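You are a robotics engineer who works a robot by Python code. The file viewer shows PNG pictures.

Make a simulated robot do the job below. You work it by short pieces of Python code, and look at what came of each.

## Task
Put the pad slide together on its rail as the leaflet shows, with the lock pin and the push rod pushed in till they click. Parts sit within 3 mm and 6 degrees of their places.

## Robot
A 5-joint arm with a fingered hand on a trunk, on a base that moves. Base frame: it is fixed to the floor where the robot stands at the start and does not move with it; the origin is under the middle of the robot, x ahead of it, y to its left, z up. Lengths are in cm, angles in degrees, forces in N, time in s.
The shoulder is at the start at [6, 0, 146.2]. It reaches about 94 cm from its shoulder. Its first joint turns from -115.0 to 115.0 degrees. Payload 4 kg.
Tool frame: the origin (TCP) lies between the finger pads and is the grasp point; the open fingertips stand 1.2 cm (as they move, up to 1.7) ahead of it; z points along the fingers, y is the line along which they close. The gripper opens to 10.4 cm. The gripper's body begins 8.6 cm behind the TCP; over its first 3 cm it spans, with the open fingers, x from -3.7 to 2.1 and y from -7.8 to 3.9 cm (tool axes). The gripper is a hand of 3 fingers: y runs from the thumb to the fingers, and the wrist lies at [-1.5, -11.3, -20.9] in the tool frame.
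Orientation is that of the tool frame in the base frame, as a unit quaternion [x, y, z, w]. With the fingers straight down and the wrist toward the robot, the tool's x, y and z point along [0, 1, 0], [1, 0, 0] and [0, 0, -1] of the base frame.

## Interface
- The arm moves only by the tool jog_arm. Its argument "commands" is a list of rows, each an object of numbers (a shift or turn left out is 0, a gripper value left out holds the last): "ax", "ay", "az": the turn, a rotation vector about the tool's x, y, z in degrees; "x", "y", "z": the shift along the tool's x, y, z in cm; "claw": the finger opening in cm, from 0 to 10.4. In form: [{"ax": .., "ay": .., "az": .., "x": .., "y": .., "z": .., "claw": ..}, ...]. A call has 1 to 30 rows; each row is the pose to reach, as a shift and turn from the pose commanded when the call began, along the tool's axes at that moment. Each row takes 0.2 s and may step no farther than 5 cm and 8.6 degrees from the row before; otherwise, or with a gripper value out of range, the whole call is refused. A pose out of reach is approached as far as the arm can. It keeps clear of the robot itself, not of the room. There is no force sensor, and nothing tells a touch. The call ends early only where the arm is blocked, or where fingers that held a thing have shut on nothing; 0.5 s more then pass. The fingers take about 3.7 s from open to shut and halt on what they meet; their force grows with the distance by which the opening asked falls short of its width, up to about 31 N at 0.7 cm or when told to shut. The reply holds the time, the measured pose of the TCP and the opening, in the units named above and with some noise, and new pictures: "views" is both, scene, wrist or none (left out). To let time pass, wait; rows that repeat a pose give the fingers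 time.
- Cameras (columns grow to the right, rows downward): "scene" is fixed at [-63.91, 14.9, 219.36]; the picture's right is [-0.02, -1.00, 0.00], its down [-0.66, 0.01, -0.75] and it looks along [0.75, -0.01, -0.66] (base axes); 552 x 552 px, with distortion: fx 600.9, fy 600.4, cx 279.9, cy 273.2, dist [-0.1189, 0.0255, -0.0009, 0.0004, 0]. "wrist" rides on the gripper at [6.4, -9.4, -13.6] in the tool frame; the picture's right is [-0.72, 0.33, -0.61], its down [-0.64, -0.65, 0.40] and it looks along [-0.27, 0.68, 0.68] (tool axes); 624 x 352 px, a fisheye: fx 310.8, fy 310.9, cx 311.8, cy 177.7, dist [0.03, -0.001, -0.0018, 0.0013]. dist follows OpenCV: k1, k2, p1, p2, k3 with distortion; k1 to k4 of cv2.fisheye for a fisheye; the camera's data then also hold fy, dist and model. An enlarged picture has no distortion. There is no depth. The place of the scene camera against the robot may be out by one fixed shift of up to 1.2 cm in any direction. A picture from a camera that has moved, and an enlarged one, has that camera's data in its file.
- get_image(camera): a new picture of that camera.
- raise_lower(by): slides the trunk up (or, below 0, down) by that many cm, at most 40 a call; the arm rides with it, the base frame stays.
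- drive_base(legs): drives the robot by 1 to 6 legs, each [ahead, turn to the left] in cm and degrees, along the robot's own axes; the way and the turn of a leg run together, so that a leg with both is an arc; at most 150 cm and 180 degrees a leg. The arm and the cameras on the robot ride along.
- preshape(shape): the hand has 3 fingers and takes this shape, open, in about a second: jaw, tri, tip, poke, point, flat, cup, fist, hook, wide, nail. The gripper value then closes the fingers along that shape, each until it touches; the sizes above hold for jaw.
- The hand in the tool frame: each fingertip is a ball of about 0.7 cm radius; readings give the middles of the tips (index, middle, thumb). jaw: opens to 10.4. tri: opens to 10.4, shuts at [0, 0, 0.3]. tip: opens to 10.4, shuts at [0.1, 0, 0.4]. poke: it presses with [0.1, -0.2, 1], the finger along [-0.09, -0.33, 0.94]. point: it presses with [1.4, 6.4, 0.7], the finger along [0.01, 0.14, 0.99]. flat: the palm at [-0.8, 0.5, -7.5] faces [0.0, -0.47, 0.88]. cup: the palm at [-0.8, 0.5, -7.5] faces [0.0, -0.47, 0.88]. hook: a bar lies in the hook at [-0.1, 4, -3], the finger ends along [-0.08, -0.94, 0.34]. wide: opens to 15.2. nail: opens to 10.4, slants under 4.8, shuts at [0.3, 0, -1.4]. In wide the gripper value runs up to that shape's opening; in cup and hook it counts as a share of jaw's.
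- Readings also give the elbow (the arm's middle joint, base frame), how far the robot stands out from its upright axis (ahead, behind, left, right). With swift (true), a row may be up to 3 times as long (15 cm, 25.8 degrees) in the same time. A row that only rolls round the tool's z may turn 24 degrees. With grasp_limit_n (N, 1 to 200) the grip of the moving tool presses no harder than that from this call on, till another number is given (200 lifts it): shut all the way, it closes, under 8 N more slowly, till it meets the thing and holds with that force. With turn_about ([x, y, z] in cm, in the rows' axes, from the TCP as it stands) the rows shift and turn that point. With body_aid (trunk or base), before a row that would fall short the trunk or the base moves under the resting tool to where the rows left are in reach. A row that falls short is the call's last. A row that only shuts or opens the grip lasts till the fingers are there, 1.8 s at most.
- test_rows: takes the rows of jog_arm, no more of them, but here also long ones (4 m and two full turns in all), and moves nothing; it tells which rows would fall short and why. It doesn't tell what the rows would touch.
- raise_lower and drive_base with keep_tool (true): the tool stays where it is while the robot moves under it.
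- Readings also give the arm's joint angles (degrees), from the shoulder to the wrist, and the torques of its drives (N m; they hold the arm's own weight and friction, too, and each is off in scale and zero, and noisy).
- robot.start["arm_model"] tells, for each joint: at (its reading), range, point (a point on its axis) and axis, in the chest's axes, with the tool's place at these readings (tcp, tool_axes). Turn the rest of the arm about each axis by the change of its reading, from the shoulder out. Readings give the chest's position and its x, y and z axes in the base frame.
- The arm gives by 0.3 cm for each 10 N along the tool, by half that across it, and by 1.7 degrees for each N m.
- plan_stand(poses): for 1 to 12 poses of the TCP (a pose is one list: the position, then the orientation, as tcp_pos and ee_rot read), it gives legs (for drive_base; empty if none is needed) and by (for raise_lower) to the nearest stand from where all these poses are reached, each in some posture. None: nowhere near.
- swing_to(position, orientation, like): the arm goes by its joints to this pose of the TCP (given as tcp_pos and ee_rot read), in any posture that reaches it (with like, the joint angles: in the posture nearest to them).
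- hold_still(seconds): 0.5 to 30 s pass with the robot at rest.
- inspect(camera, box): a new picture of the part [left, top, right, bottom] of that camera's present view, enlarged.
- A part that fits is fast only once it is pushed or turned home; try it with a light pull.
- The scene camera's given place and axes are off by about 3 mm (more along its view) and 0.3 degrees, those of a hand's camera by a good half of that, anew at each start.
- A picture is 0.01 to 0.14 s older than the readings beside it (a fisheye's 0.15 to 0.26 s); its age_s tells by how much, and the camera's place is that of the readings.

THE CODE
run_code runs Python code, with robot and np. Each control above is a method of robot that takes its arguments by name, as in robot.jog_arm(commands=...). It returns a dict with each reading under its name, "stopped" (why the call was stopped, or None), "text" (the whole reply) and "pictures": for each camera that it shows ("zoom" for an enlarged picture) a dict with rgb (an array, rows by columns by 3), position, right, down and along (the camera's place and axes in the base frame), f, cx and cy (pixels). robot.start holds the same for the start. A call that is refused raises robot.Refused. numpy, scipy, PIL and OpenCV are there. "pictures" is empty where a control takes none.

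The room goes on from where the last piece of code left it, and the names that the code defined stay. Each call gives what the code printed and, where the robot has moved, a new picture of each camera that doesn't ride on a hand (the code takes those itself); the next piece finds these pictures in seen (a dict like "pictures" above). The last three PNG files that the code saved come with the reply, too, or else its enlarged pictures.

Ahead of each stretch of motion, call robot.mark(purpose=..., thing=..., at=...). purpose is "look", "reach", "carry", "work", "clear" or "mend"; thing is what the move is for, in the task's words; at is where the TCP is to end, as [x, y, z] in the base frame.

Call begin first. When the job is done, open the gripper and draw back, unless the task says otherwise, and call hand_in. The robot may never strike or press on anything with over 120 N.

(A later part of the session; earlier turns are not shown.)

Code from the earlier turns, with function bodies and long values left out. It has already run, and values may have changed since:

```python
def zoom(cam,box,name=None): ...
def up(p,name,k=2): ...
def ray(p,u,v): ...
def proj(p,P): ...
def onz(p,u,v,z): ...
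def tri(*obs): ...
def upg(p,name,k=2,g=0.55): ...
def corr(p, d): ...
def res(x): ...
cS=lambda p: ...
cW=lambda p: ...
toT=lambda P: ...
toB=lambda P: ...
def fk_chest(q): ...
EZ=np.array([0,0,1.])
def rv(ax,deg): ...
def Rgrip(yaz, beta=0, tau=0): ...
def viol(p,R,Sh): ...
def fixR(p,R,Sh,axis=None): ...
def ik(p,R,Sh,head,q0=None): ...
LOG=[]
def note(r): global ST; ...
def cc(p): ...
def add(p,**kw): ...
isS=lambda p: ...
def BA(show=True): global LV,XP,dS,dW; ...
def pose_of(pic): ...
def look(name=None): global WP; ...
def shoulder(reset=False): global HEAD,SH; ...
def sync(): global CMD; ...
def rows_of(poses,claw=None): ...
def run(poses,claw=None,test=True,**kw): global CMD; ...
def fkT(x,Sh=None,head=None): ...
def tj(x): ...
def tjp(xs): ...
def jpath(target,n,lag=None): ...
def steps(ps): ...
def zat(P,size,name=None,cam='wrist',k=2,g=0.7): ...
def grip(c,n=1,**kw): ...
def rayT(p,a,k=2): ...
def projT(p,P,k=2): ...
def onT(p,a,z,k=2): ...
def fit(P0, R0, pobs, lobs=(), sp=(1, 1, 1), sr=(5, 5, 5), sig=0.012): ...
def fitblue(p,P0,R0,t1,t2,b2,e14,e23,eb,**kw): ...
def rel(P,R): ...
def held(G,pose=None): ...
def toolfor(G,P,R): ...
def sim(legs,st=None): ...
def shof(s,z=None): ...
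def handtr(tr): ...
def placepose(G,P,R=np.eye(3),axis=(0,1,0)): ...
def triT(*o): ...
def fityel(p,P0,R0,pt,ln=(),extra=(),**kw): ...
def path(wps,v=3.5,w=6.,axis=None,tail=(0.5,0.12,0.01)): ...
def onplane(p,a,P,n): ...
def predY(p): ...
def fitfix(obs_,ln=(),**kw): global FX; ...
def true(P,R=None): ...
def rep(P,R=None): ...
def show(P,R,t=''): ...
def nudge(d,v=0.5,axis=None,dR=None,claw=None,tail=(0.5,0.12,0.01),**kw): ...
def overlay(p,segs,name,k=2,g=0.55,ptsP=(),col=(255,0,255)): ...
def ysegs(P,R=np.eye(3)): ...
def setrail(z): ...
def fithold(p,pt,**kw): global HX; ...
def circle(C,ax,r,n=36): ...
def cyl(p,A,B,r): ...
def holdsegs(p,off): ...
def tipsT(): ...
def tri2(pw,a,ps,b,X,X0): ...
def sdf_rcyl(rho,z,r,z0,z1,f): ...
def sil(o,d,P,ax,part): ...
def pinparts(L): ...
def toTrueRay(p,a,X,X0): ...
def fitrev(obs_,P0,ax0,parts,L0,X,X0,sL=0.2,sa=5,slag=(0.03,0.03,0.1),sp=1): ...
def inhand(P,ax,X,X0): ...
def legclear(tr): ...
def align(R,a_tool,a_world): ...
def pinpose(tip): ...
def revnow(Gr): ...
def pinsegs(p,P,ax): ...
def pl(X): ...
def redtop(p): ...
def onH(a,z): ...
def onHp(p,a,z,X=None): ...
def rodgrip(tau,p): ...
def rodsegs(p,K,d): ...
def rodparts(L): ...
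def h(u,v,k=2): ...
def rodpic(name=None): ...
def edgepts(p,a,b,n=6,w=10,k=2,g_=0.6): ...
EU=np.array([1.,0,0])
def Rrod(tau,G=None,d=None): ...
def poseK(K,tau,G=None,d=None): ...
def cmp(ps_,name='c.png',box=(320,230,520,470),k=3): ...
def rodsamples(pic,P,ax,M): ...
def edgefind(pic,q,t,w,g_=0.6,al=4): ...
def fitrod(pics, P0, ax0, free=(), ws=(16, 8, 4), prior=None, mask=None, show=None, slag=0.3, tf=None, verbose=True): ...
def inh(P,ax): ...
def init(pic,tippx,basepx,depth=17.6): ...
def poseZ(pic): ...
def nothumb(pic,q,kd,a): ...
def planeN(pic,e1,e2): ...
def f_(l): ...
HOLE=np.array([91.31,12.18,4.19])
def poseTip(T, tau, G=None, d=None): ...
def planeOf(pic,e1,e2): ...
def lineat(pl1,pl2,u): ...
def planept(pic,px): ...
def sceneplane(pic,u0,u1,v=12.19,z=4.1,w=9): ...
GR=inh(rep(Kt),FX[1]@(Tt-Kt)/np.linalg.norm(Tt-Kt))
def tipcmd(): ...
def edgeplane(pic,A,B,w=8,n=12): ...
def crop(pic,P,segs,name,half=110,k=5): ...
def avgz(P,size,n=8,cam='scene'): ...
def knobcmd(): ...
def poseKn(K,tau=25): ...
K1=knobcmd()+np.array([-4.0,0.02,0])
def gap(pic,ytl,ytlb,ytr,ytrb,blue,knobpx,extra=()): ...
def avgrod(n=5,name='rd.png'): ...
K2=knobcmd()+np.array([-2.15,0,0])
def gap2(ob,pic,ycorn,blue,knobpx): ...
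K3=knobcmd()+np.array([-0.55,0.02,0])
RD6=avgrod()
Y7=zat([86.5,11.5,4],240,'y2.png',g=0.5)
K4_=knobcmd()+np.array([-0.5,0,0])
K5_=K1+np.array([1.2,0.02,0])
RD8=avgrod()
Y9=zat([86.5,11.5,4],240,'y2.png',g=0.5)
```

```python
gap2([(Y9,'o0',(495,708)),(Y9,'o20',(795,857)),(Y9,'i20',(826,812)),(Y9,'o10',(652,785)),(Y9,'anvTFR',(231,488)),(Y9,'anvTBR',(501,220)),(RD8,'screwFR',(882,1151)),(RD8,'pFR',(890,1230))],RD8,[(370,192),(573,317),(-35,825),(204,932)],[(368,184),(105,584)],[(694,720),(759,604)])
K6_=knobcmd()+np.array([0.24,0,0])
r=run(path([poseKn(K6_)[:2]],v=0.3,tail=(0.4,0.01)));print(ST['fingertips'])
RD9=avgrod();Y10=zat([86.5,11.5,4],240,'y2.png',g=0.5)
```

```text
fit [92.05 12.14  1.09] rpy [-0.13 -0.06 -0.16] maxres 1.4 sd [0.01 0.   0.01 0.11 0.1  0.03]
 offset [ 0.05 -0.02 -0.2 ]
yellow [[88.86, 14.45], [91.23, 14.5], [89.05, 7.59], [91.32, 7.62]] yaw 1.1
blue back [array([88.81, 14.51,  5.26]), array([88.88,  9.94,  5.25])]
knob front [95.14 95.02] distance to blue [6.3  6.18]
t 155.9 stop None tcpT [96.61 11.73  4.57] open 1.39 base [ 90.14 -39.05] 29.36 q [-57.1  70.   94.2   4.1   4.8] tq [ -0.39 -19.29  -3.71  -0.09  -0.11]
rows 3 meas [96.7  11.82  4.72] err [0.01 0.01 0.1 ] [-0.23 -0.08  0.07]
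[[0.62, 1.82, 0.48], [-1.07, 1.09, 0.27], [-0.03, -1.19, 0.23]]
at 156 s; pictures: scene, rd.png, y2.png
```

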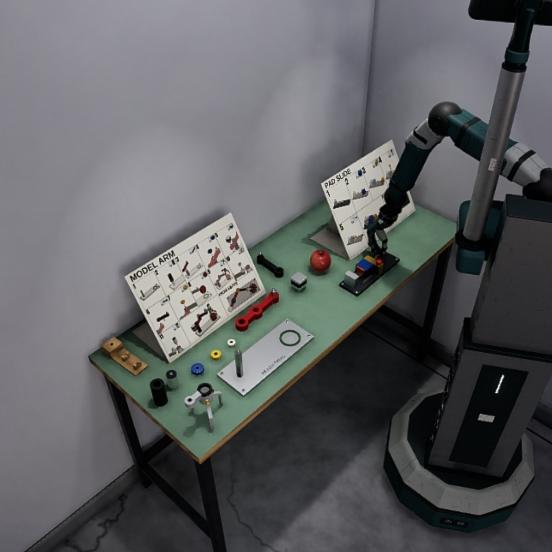

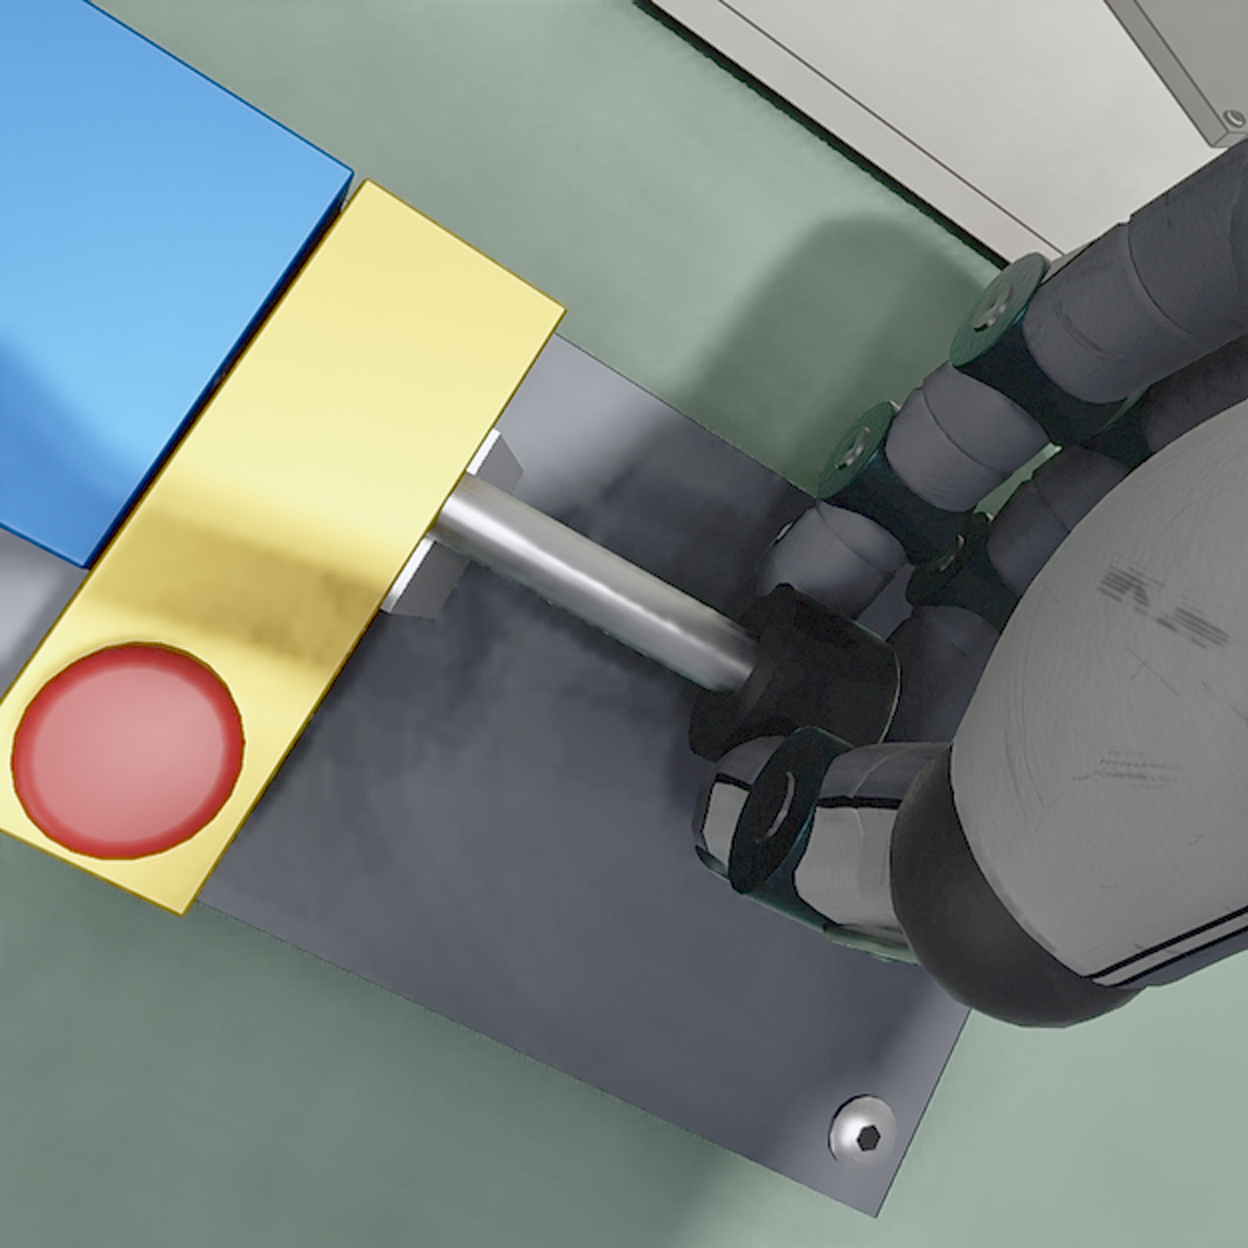

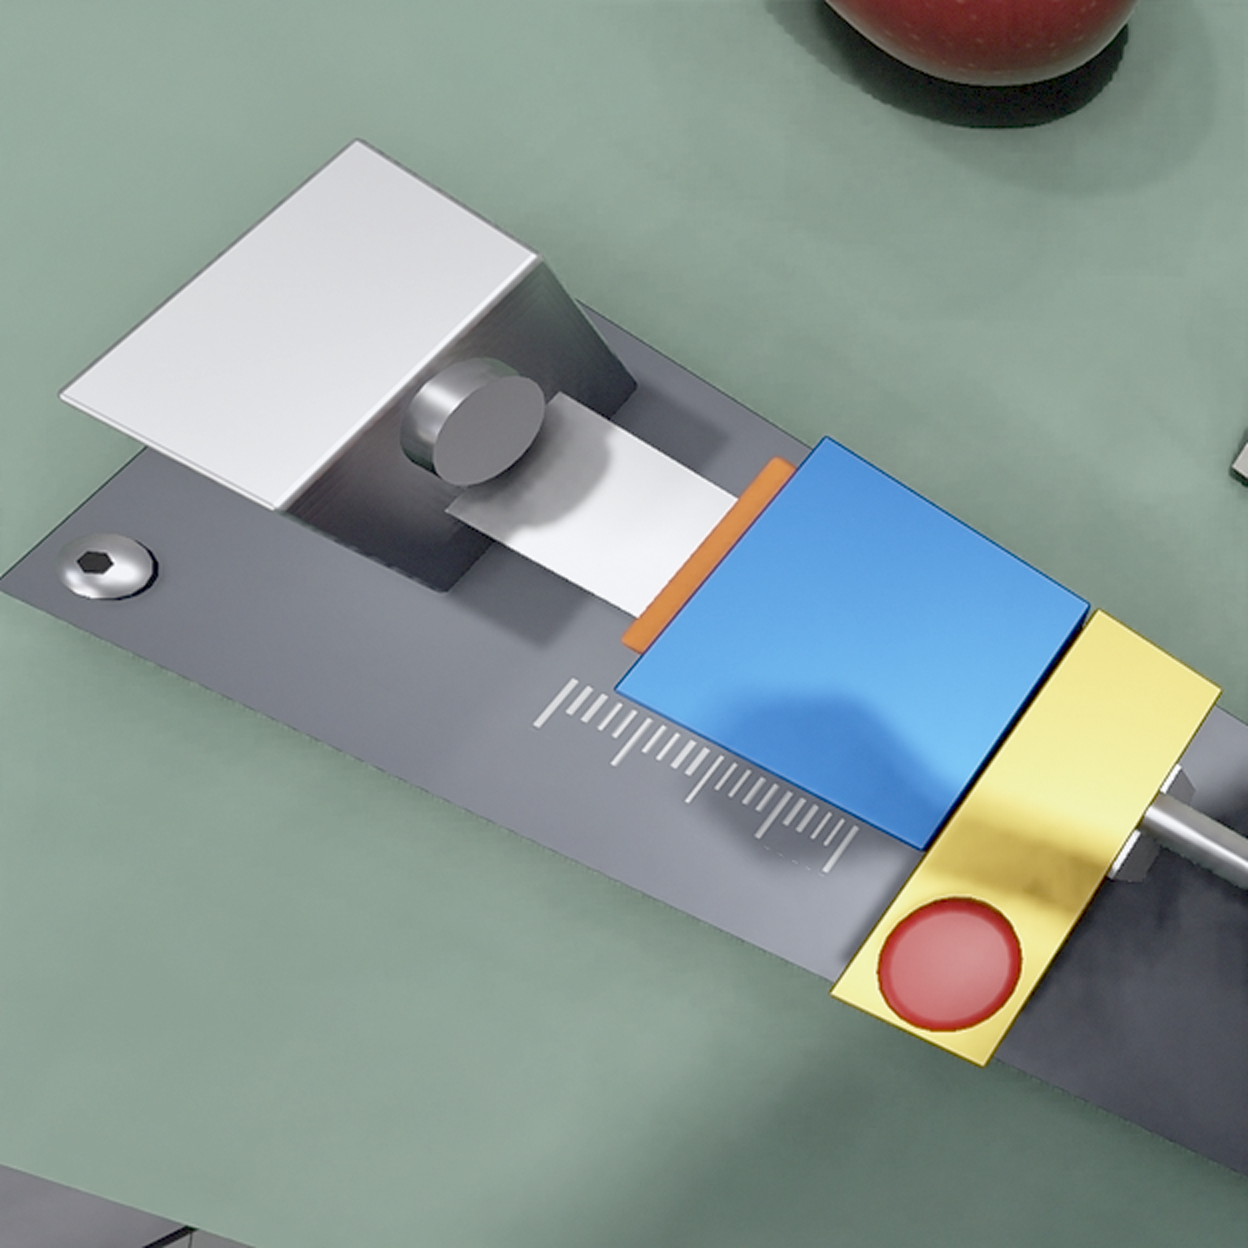

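```python
gap2([(Y10,'o0',(537,725)),(Y10,'o20',(826,871)),(Y10,'i20',(856,828)),(Y10,'o10',(688,801)),(Y10,'anvTFR',(280,511)),(Y10,'anvTBR',(542,256)),(RD9,'screwFR',(868,1138)),(RD9,'pFR',(877,1218))],RD9,[(367,178),(567,311),(-62,803),(184,915)],[(354,172),(85,568)],[(692,718),(757,602)])
S9=zat([88,12,4],50,'sd.png',cam='scene',g=0.55)
for L in LOG[-8:]: print(L['time'],L['joint torques'],L['opening'])
```

```text
fit [92.28 12.18  1.06] rpy [-0.16 -0.09 -0.25] maxres 1.3 sd [0.01 0.   0.01 0.11 0.1  0.03]
 offset [ 0.28  0.02 -0.23]
yellow [[89.01, 14.48], [91.39, 14.44], [89.02, 7.57], [91.34, 7.6]] yaw -0.2
blue back [array([88.88, 14.46,  5.27]), array([88.91,  9.9 ,  5.25])]
knob front [95.35 95.27] distance to blue [6.45 6.37]
144.7 [-0.26, -19.38, -0.39, -3.44, 0.09, -0.23, -0.09] 1.65
146.2 [-0.36, -19.62, -0.23, -3.59, 0.06, -0.27, -0.06] 1.65
148.7 [0.3, -19.48, 0.0, -3.57, 0.09, -0.16, -0.04] 1.65
150.3 [-1.16, -19.25, 0.36, -3.75, -0.02, -0.3, -0.01] 1.65
151.7 [-6.62, -19.79, -0.39, -3.3, 0.07, -0.27, 0.33] 1.65
152.8 [-11.19, -21.14, -0.23, -3.6, 0.12, -0.58, 0.61] 1.76
155.1 [0.78, -19.91, -0.02, -3.26, 0.09, -0.22, -0.15] 1.4
155.9 [-0.39, -19.29, 0.19, -3.71, 0.09, -0.09, -0.11] 1.39
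at 156 s; pictures: sd.png
```

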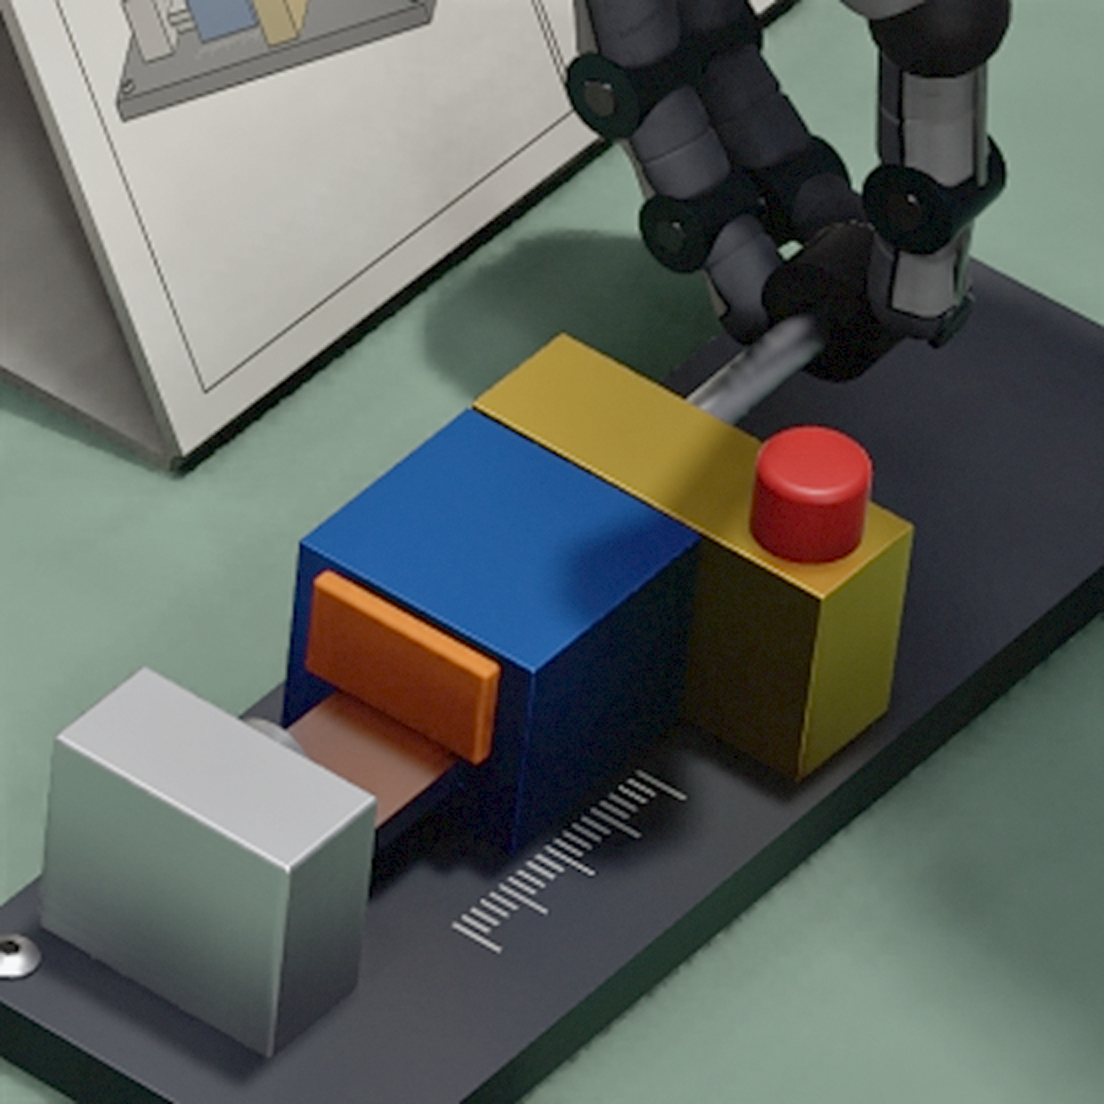

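```python
K7_=knobcmd()+np.array([0.32,0,0])
r=run(path([poseKn(K7_)[:2]],v=0.3,tail=(0.4,0.01)));print(ST['fingertips'])
RD10=avgrod()
```

```text
t 156.7 stop None tcpT [97.01 11.71  4.54] open 1.42 base [ 90.14 -39.04] 29.36 q [-56.8  69.9  94.1   4.1   4.6] tq [  0.73 -19.06  -2.75   0.06  -0.27]
rows 4 meas [96.92 11.84  4.62] err [-0.09  0.02 -0.  ] [-0.16  0.05  0.01]
[[0.66, 1.78, 0.37], [-1.07, 1.1, 0.18], [-0.09, -1.07, 0.14]]
at 157 s; pictures: scene, rd.png
```

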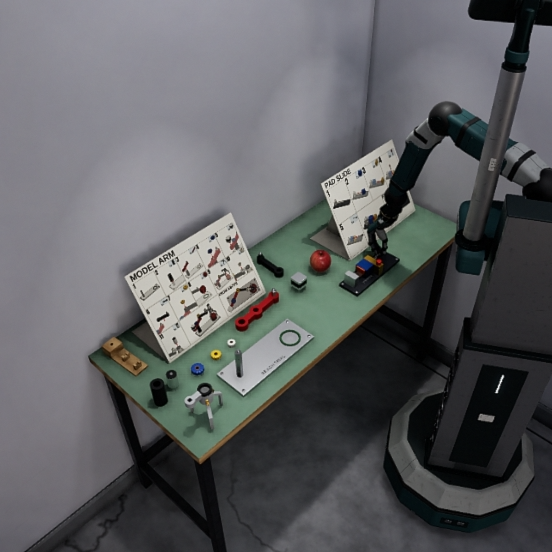

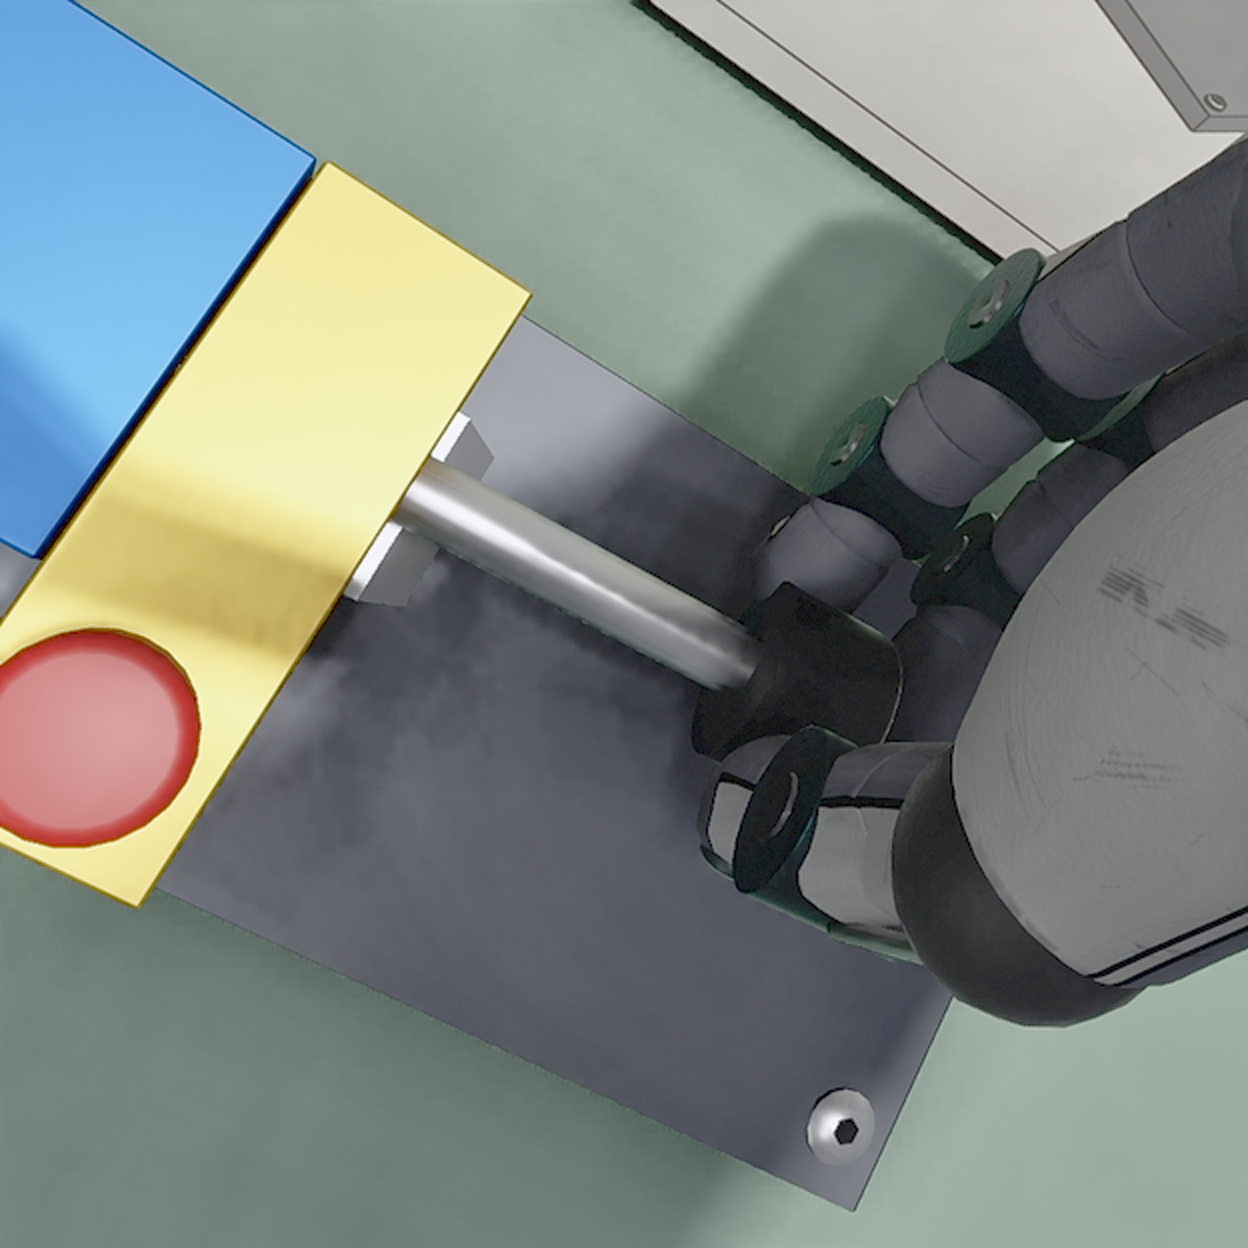

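```python
K8_=knobcmd()+np.array([2.1,-0.04,0])
robot.mark(purpose='mend',thing='push rod',at=toB(poseKn(K8_)[0]).round(1).tolist())
r=run(path([poseKn(K8_)[:2]],v=0.7,tail=(0.5,0.15,0.01)));print(ST['fingertips'])
RD11=avgrod();Y11=zat([88.5,11.5,4],190,'y2.png',g=0.5)
SD9=avgz([95,12.1,4.2],26,4)
crop(SD9,[95.8,12.2,4.2],rodsegs(SD9,np.array([98.55,12.18,4.19]),-EU),'o.png',half=135,k=5)
```

```text
t 158.2 stop None tcpT [99.11 11.63  4.56] open 1.35 base [ 90.14 -39.04] 29.36 q [-54.4  70.1  93.9   4.    2.2] tq [  0.29 -19.28  -2.97  -0.15  -0.18]
rows 6 meas [98.97 11.87  4.67] err [-0.13  0.09  0.05] [-0.07  0.02 -0.02]
[[0.7, 1.9, 0.48], [-1.08, 1.12, 0.32], [-0.09, -1.07, 0.14]]
at 158 s; pictures: scene, rd.png, y2.png, o.png
```

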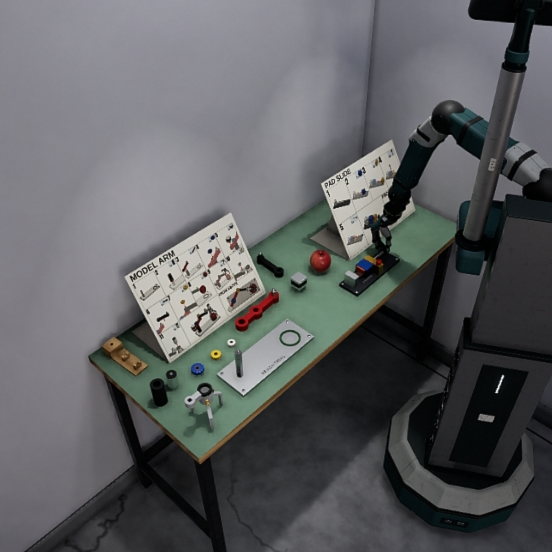

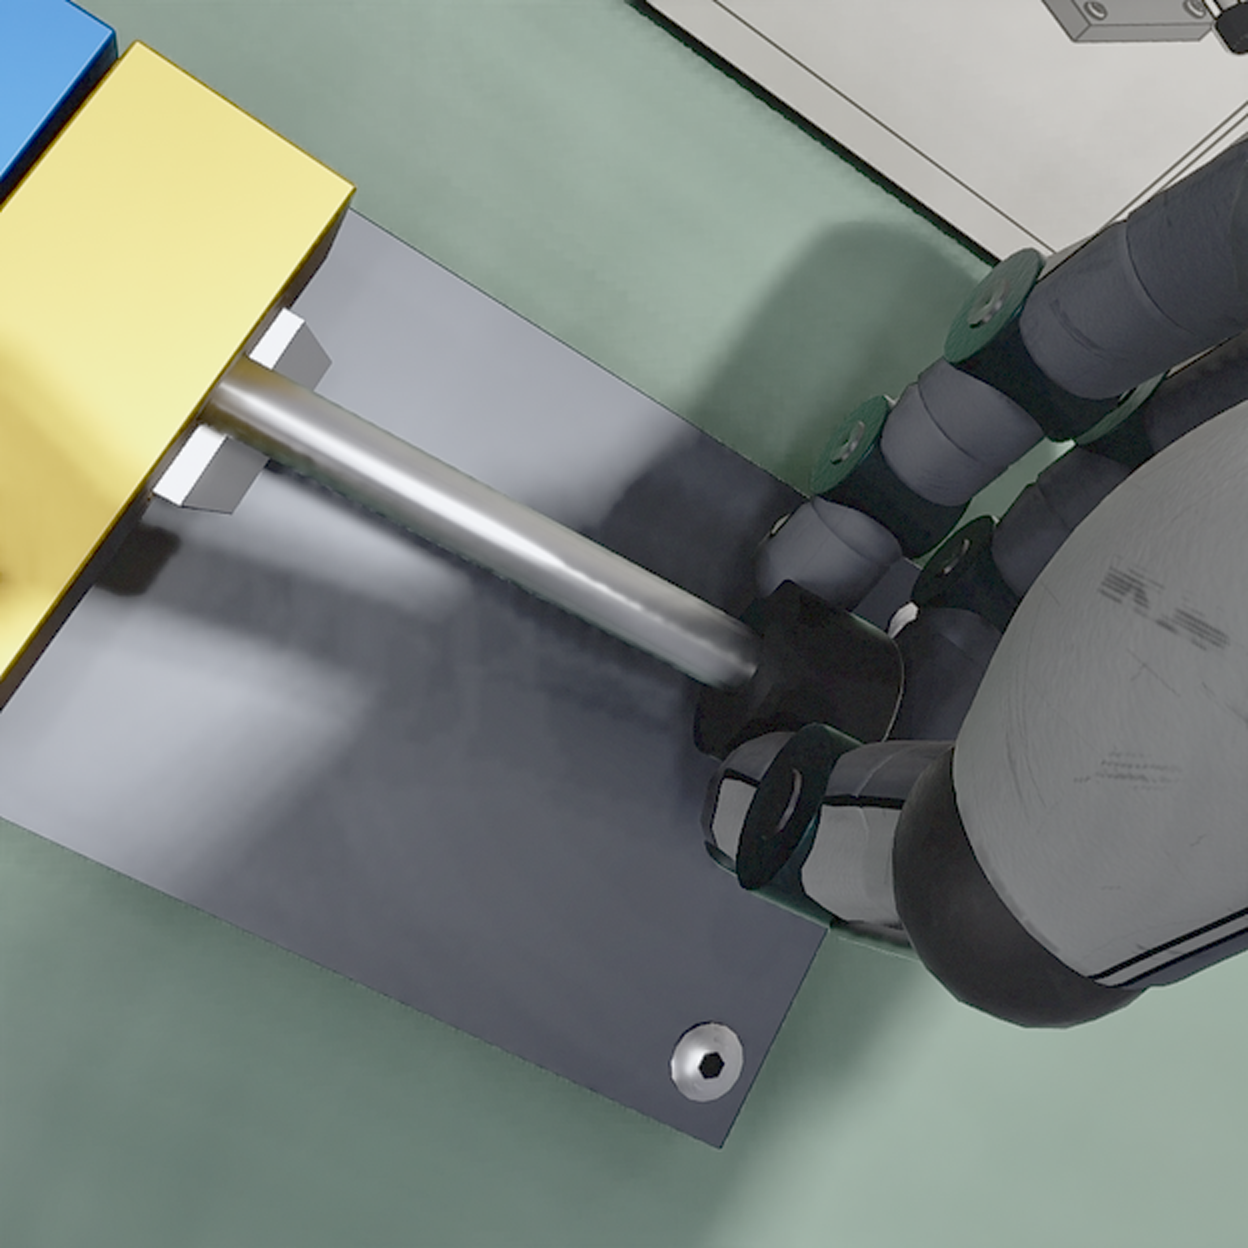

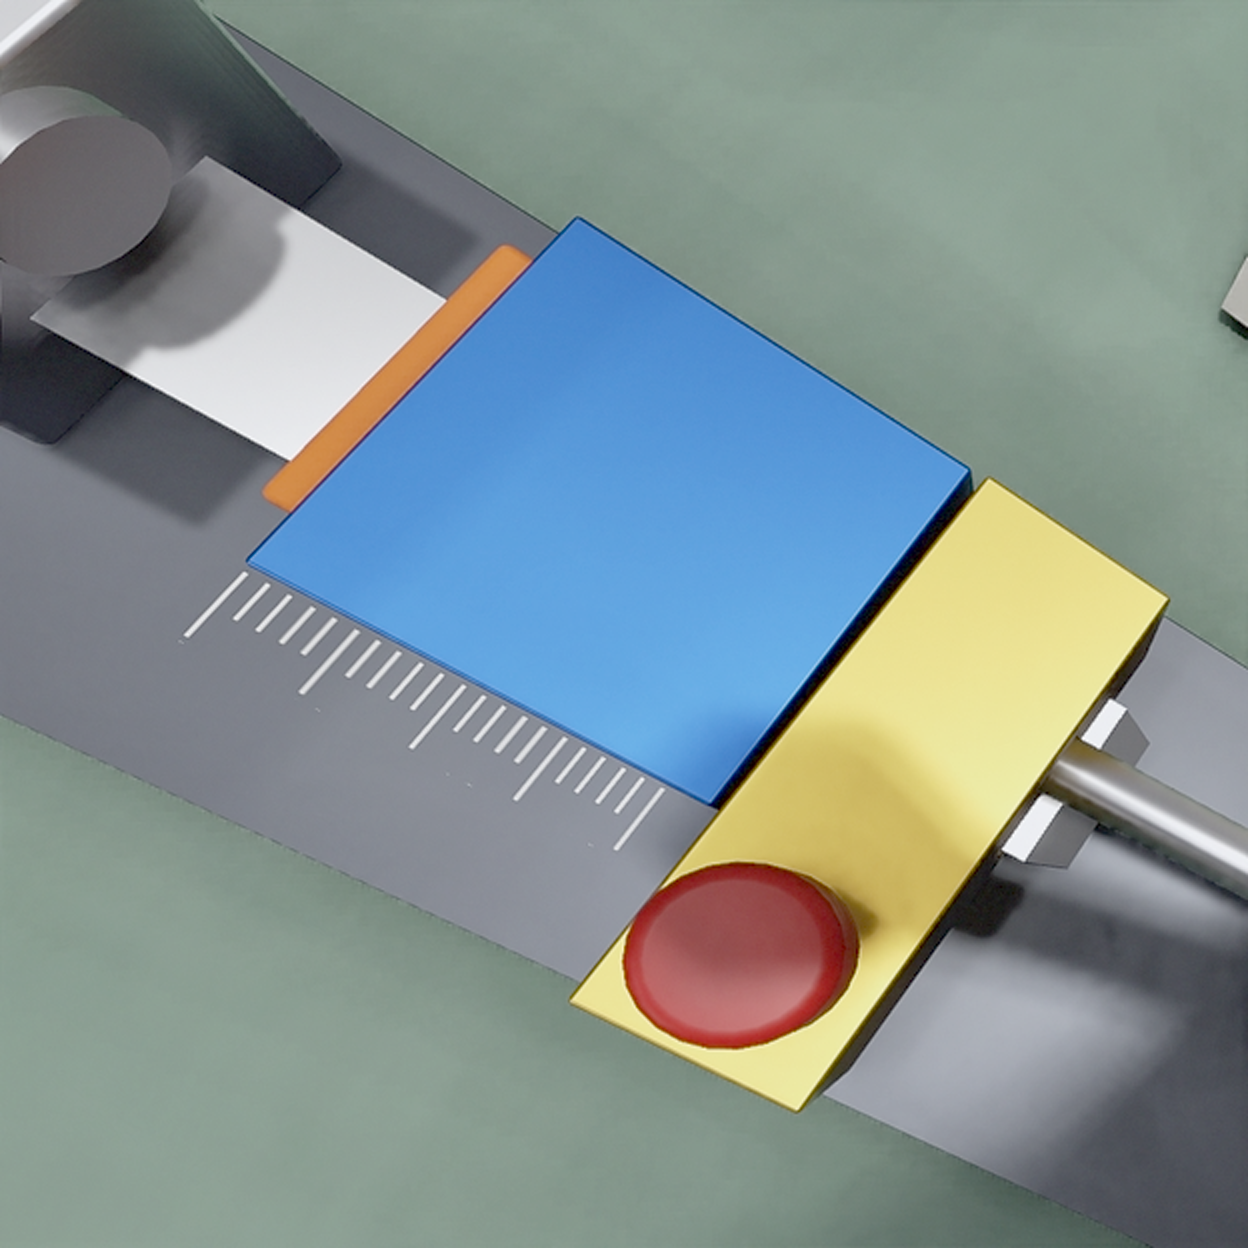

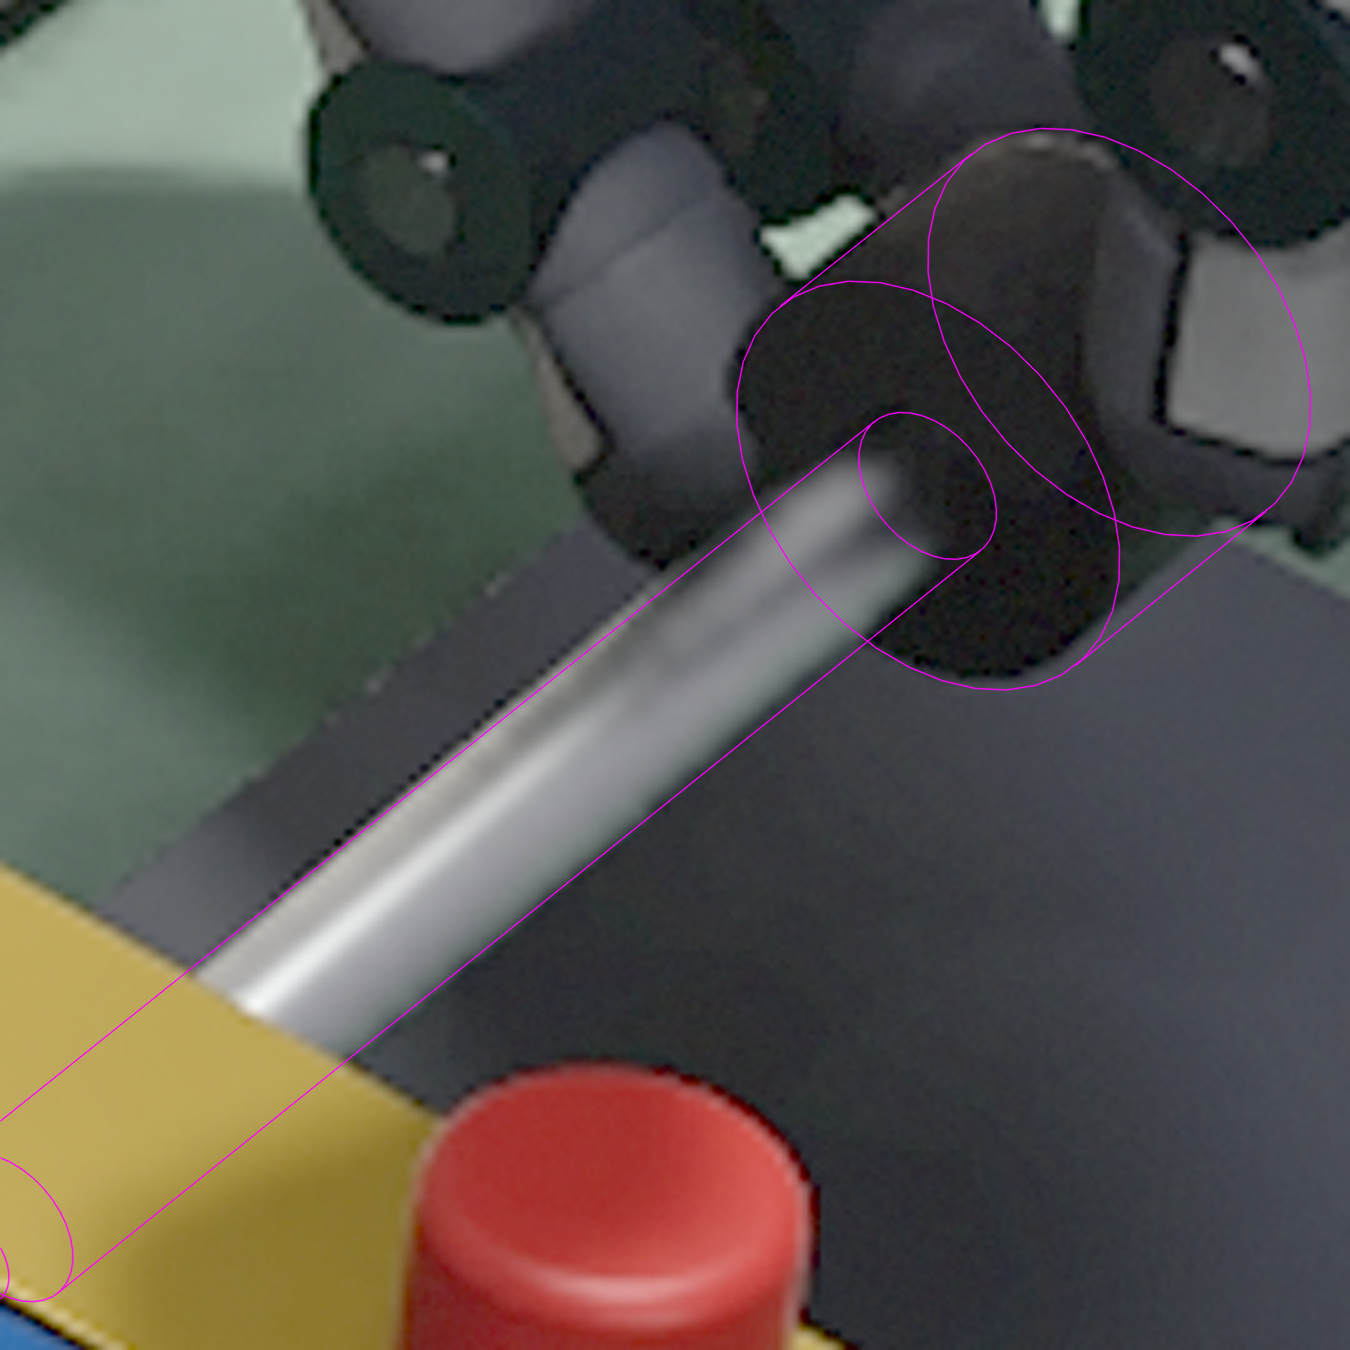

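```python
fitfix([(Y11,'o0',(186,636)),(Y11,'o20',(617,849)),(Y11,'i20',(662,789)),(Y11,'o10',(412,747)),(Y11,'railF0',(30,318)),(Y11,'railB0',(206,156)),(RD11,'screwFR',(712,1065)),(RD11,'pFR',(721,1148))],sr=(.15,.15,.4))
zt=rep([88,12,5.26])[2];print([true(onT(Y11,a,zt))[:2].round(2).tolist() for a in [(989,476),(1170,600),(568,1000),(800,1113),(971,469),(711,805)]])
pl1=planeOf(RD11,edgepts(RD11,(330,402),(700,602),w=8),edgepts(RD11,(290,472),(680,672),w=8))
pl2=sceneplane(SD9,93.0,96.5,12.25,4.22,w=7)
for u in (91.3,94,98.5): print(lineat(pl1,pl2,u),'v if z=4.19',lineat(pl1,(EZ,HOLE),u)[1].round(2))
print(knobcmd(),K2,K3,K4_)
```

```text
fit [92.05 12.19  1.04] rpy [-0.1  -0.02 -0.11] maxres 1.6 sd [0.01 0.   0.01 0.13 0.1  0.03]
 offset [ 0.05  0.03 -0.25]
[[89.11, 14.46], [91.49, 14.38], [88.94, 7.58], [91.32, 7.52], [88.91, 14.42], [88.89, 9.84]]
 edge [-2.0, -2.0, -2.2, -2.0, -2.2, -2.5]
 edge [8.0, 8.0, 8.0, -6.0, -5.2, -5.2]
 edge [5.0, 5.5, 5.0, 4.2, 3.8, 3.5, 1.2, 1.2, 0.2, -0.2]
 edge [7.0, 7.0, 7.0, 6.0, 5.5, 4.5, 4.0, 3.2, 1.5, 2.5]
 width [np.float64(0.785), np.float64(0.77)]
[91.3  12.14  4.17] v if z=4.19 12.13
[94.   12.26  4.08] v if z=4.19 12.24
[98.5  12.46  3.92] v if z=4.19 12.42
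[98.72 12.18  4.01] [92.71 12.2   4.01] [92.16 12.22  4.01] [91.66 12.22  4.01]
at 158 s; pictures: none, as the robot has not moved
```

```python
e_=edgepts(RD11,(330,402),(700,602),w=8);pl1=planeOf(RD11,e_,e_);n_=pl1[0]*np.sign(pl1[0][1]);pl1=(n_,pl1[1]-0.402*n_)
for u in (91.3,94,98.5): print(lineat(pl1,pl2,u),'v if z=4.19',lineat(pl1,(EZ,HOLE),u)[1].round(2))
Kt=lineat(pl1,(EZ,HOLE),98.55);Tt=lineat(pl1,(EZ,HOLE),91);G2=inh(rep(Kt),FX[1]@(Tt-Kt)/np.linalg.norm(Tt-Kt));print(GR)
```

```text
edge [-2.0, -2.0, -2.2, -2.0, -2.2, -2.5]
[91.3  12.12  4.19] v if z=4.19 12.12
[94.   12.24  4.1 ] v if z=4.19 12.23
[98.5  12.44  3.95] v if z=4.19 12.4
 in hand [0.44 0.76 0.45] [0.983, -0.162, 0.084] roll-axis angle -1.7
(array([0.43, 0.57, 0.41]), array([ 0.99, -0.13,  0.07]))
at 158 s; pictures: none, as the robot has not moved
```

```python
GR=G2;k0=knobcmd();print(k0)
Ka=np.array([k0[0]-0.7,12.16,k0[2]]);Kb=np.array([92.85,12.16,k0[2]])
robot.mark(purpose='work',thing='push rod',at=toB(poseKn(Kb)[0]).round(1).tolist())
r=run(path([poseKn(Ka)[:2],poseKn(Kb)[:2]],v=0.6,w=1.2,tail=(0.6,0.2,0.01)));print(ST['fingertips'])
RD12=avgrod();Y12=zat([86.5,11.5,4],240,'y2.png',g=0.5)
S10=zat([90,12,4],50,'sd.png',cam='scene',g=0.55)
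```

```text
[98.73 12.33  3.9 ]
t 161.3 stop None tcpT [93.37 11.52  4.62] open 1.31 base [ 90.14 -39.05] 29.36 q [-60.8  69.7  95.4   2.8  11. ] tq [ -2.19 -19.17  -2.64  -0.17   0.06]
rows 14 meas [93.18 11.59  4.74] err [-0.04  0.    0.13] [ 0.19  0.02 -0.17]
[[0.7, 1.9, 0.48], [-1.08, 1.12, 0.32], [0.01, -1.05, 0.15]]
at 161 s; pictures: scene, rd.png, y2.png, sd.png
```

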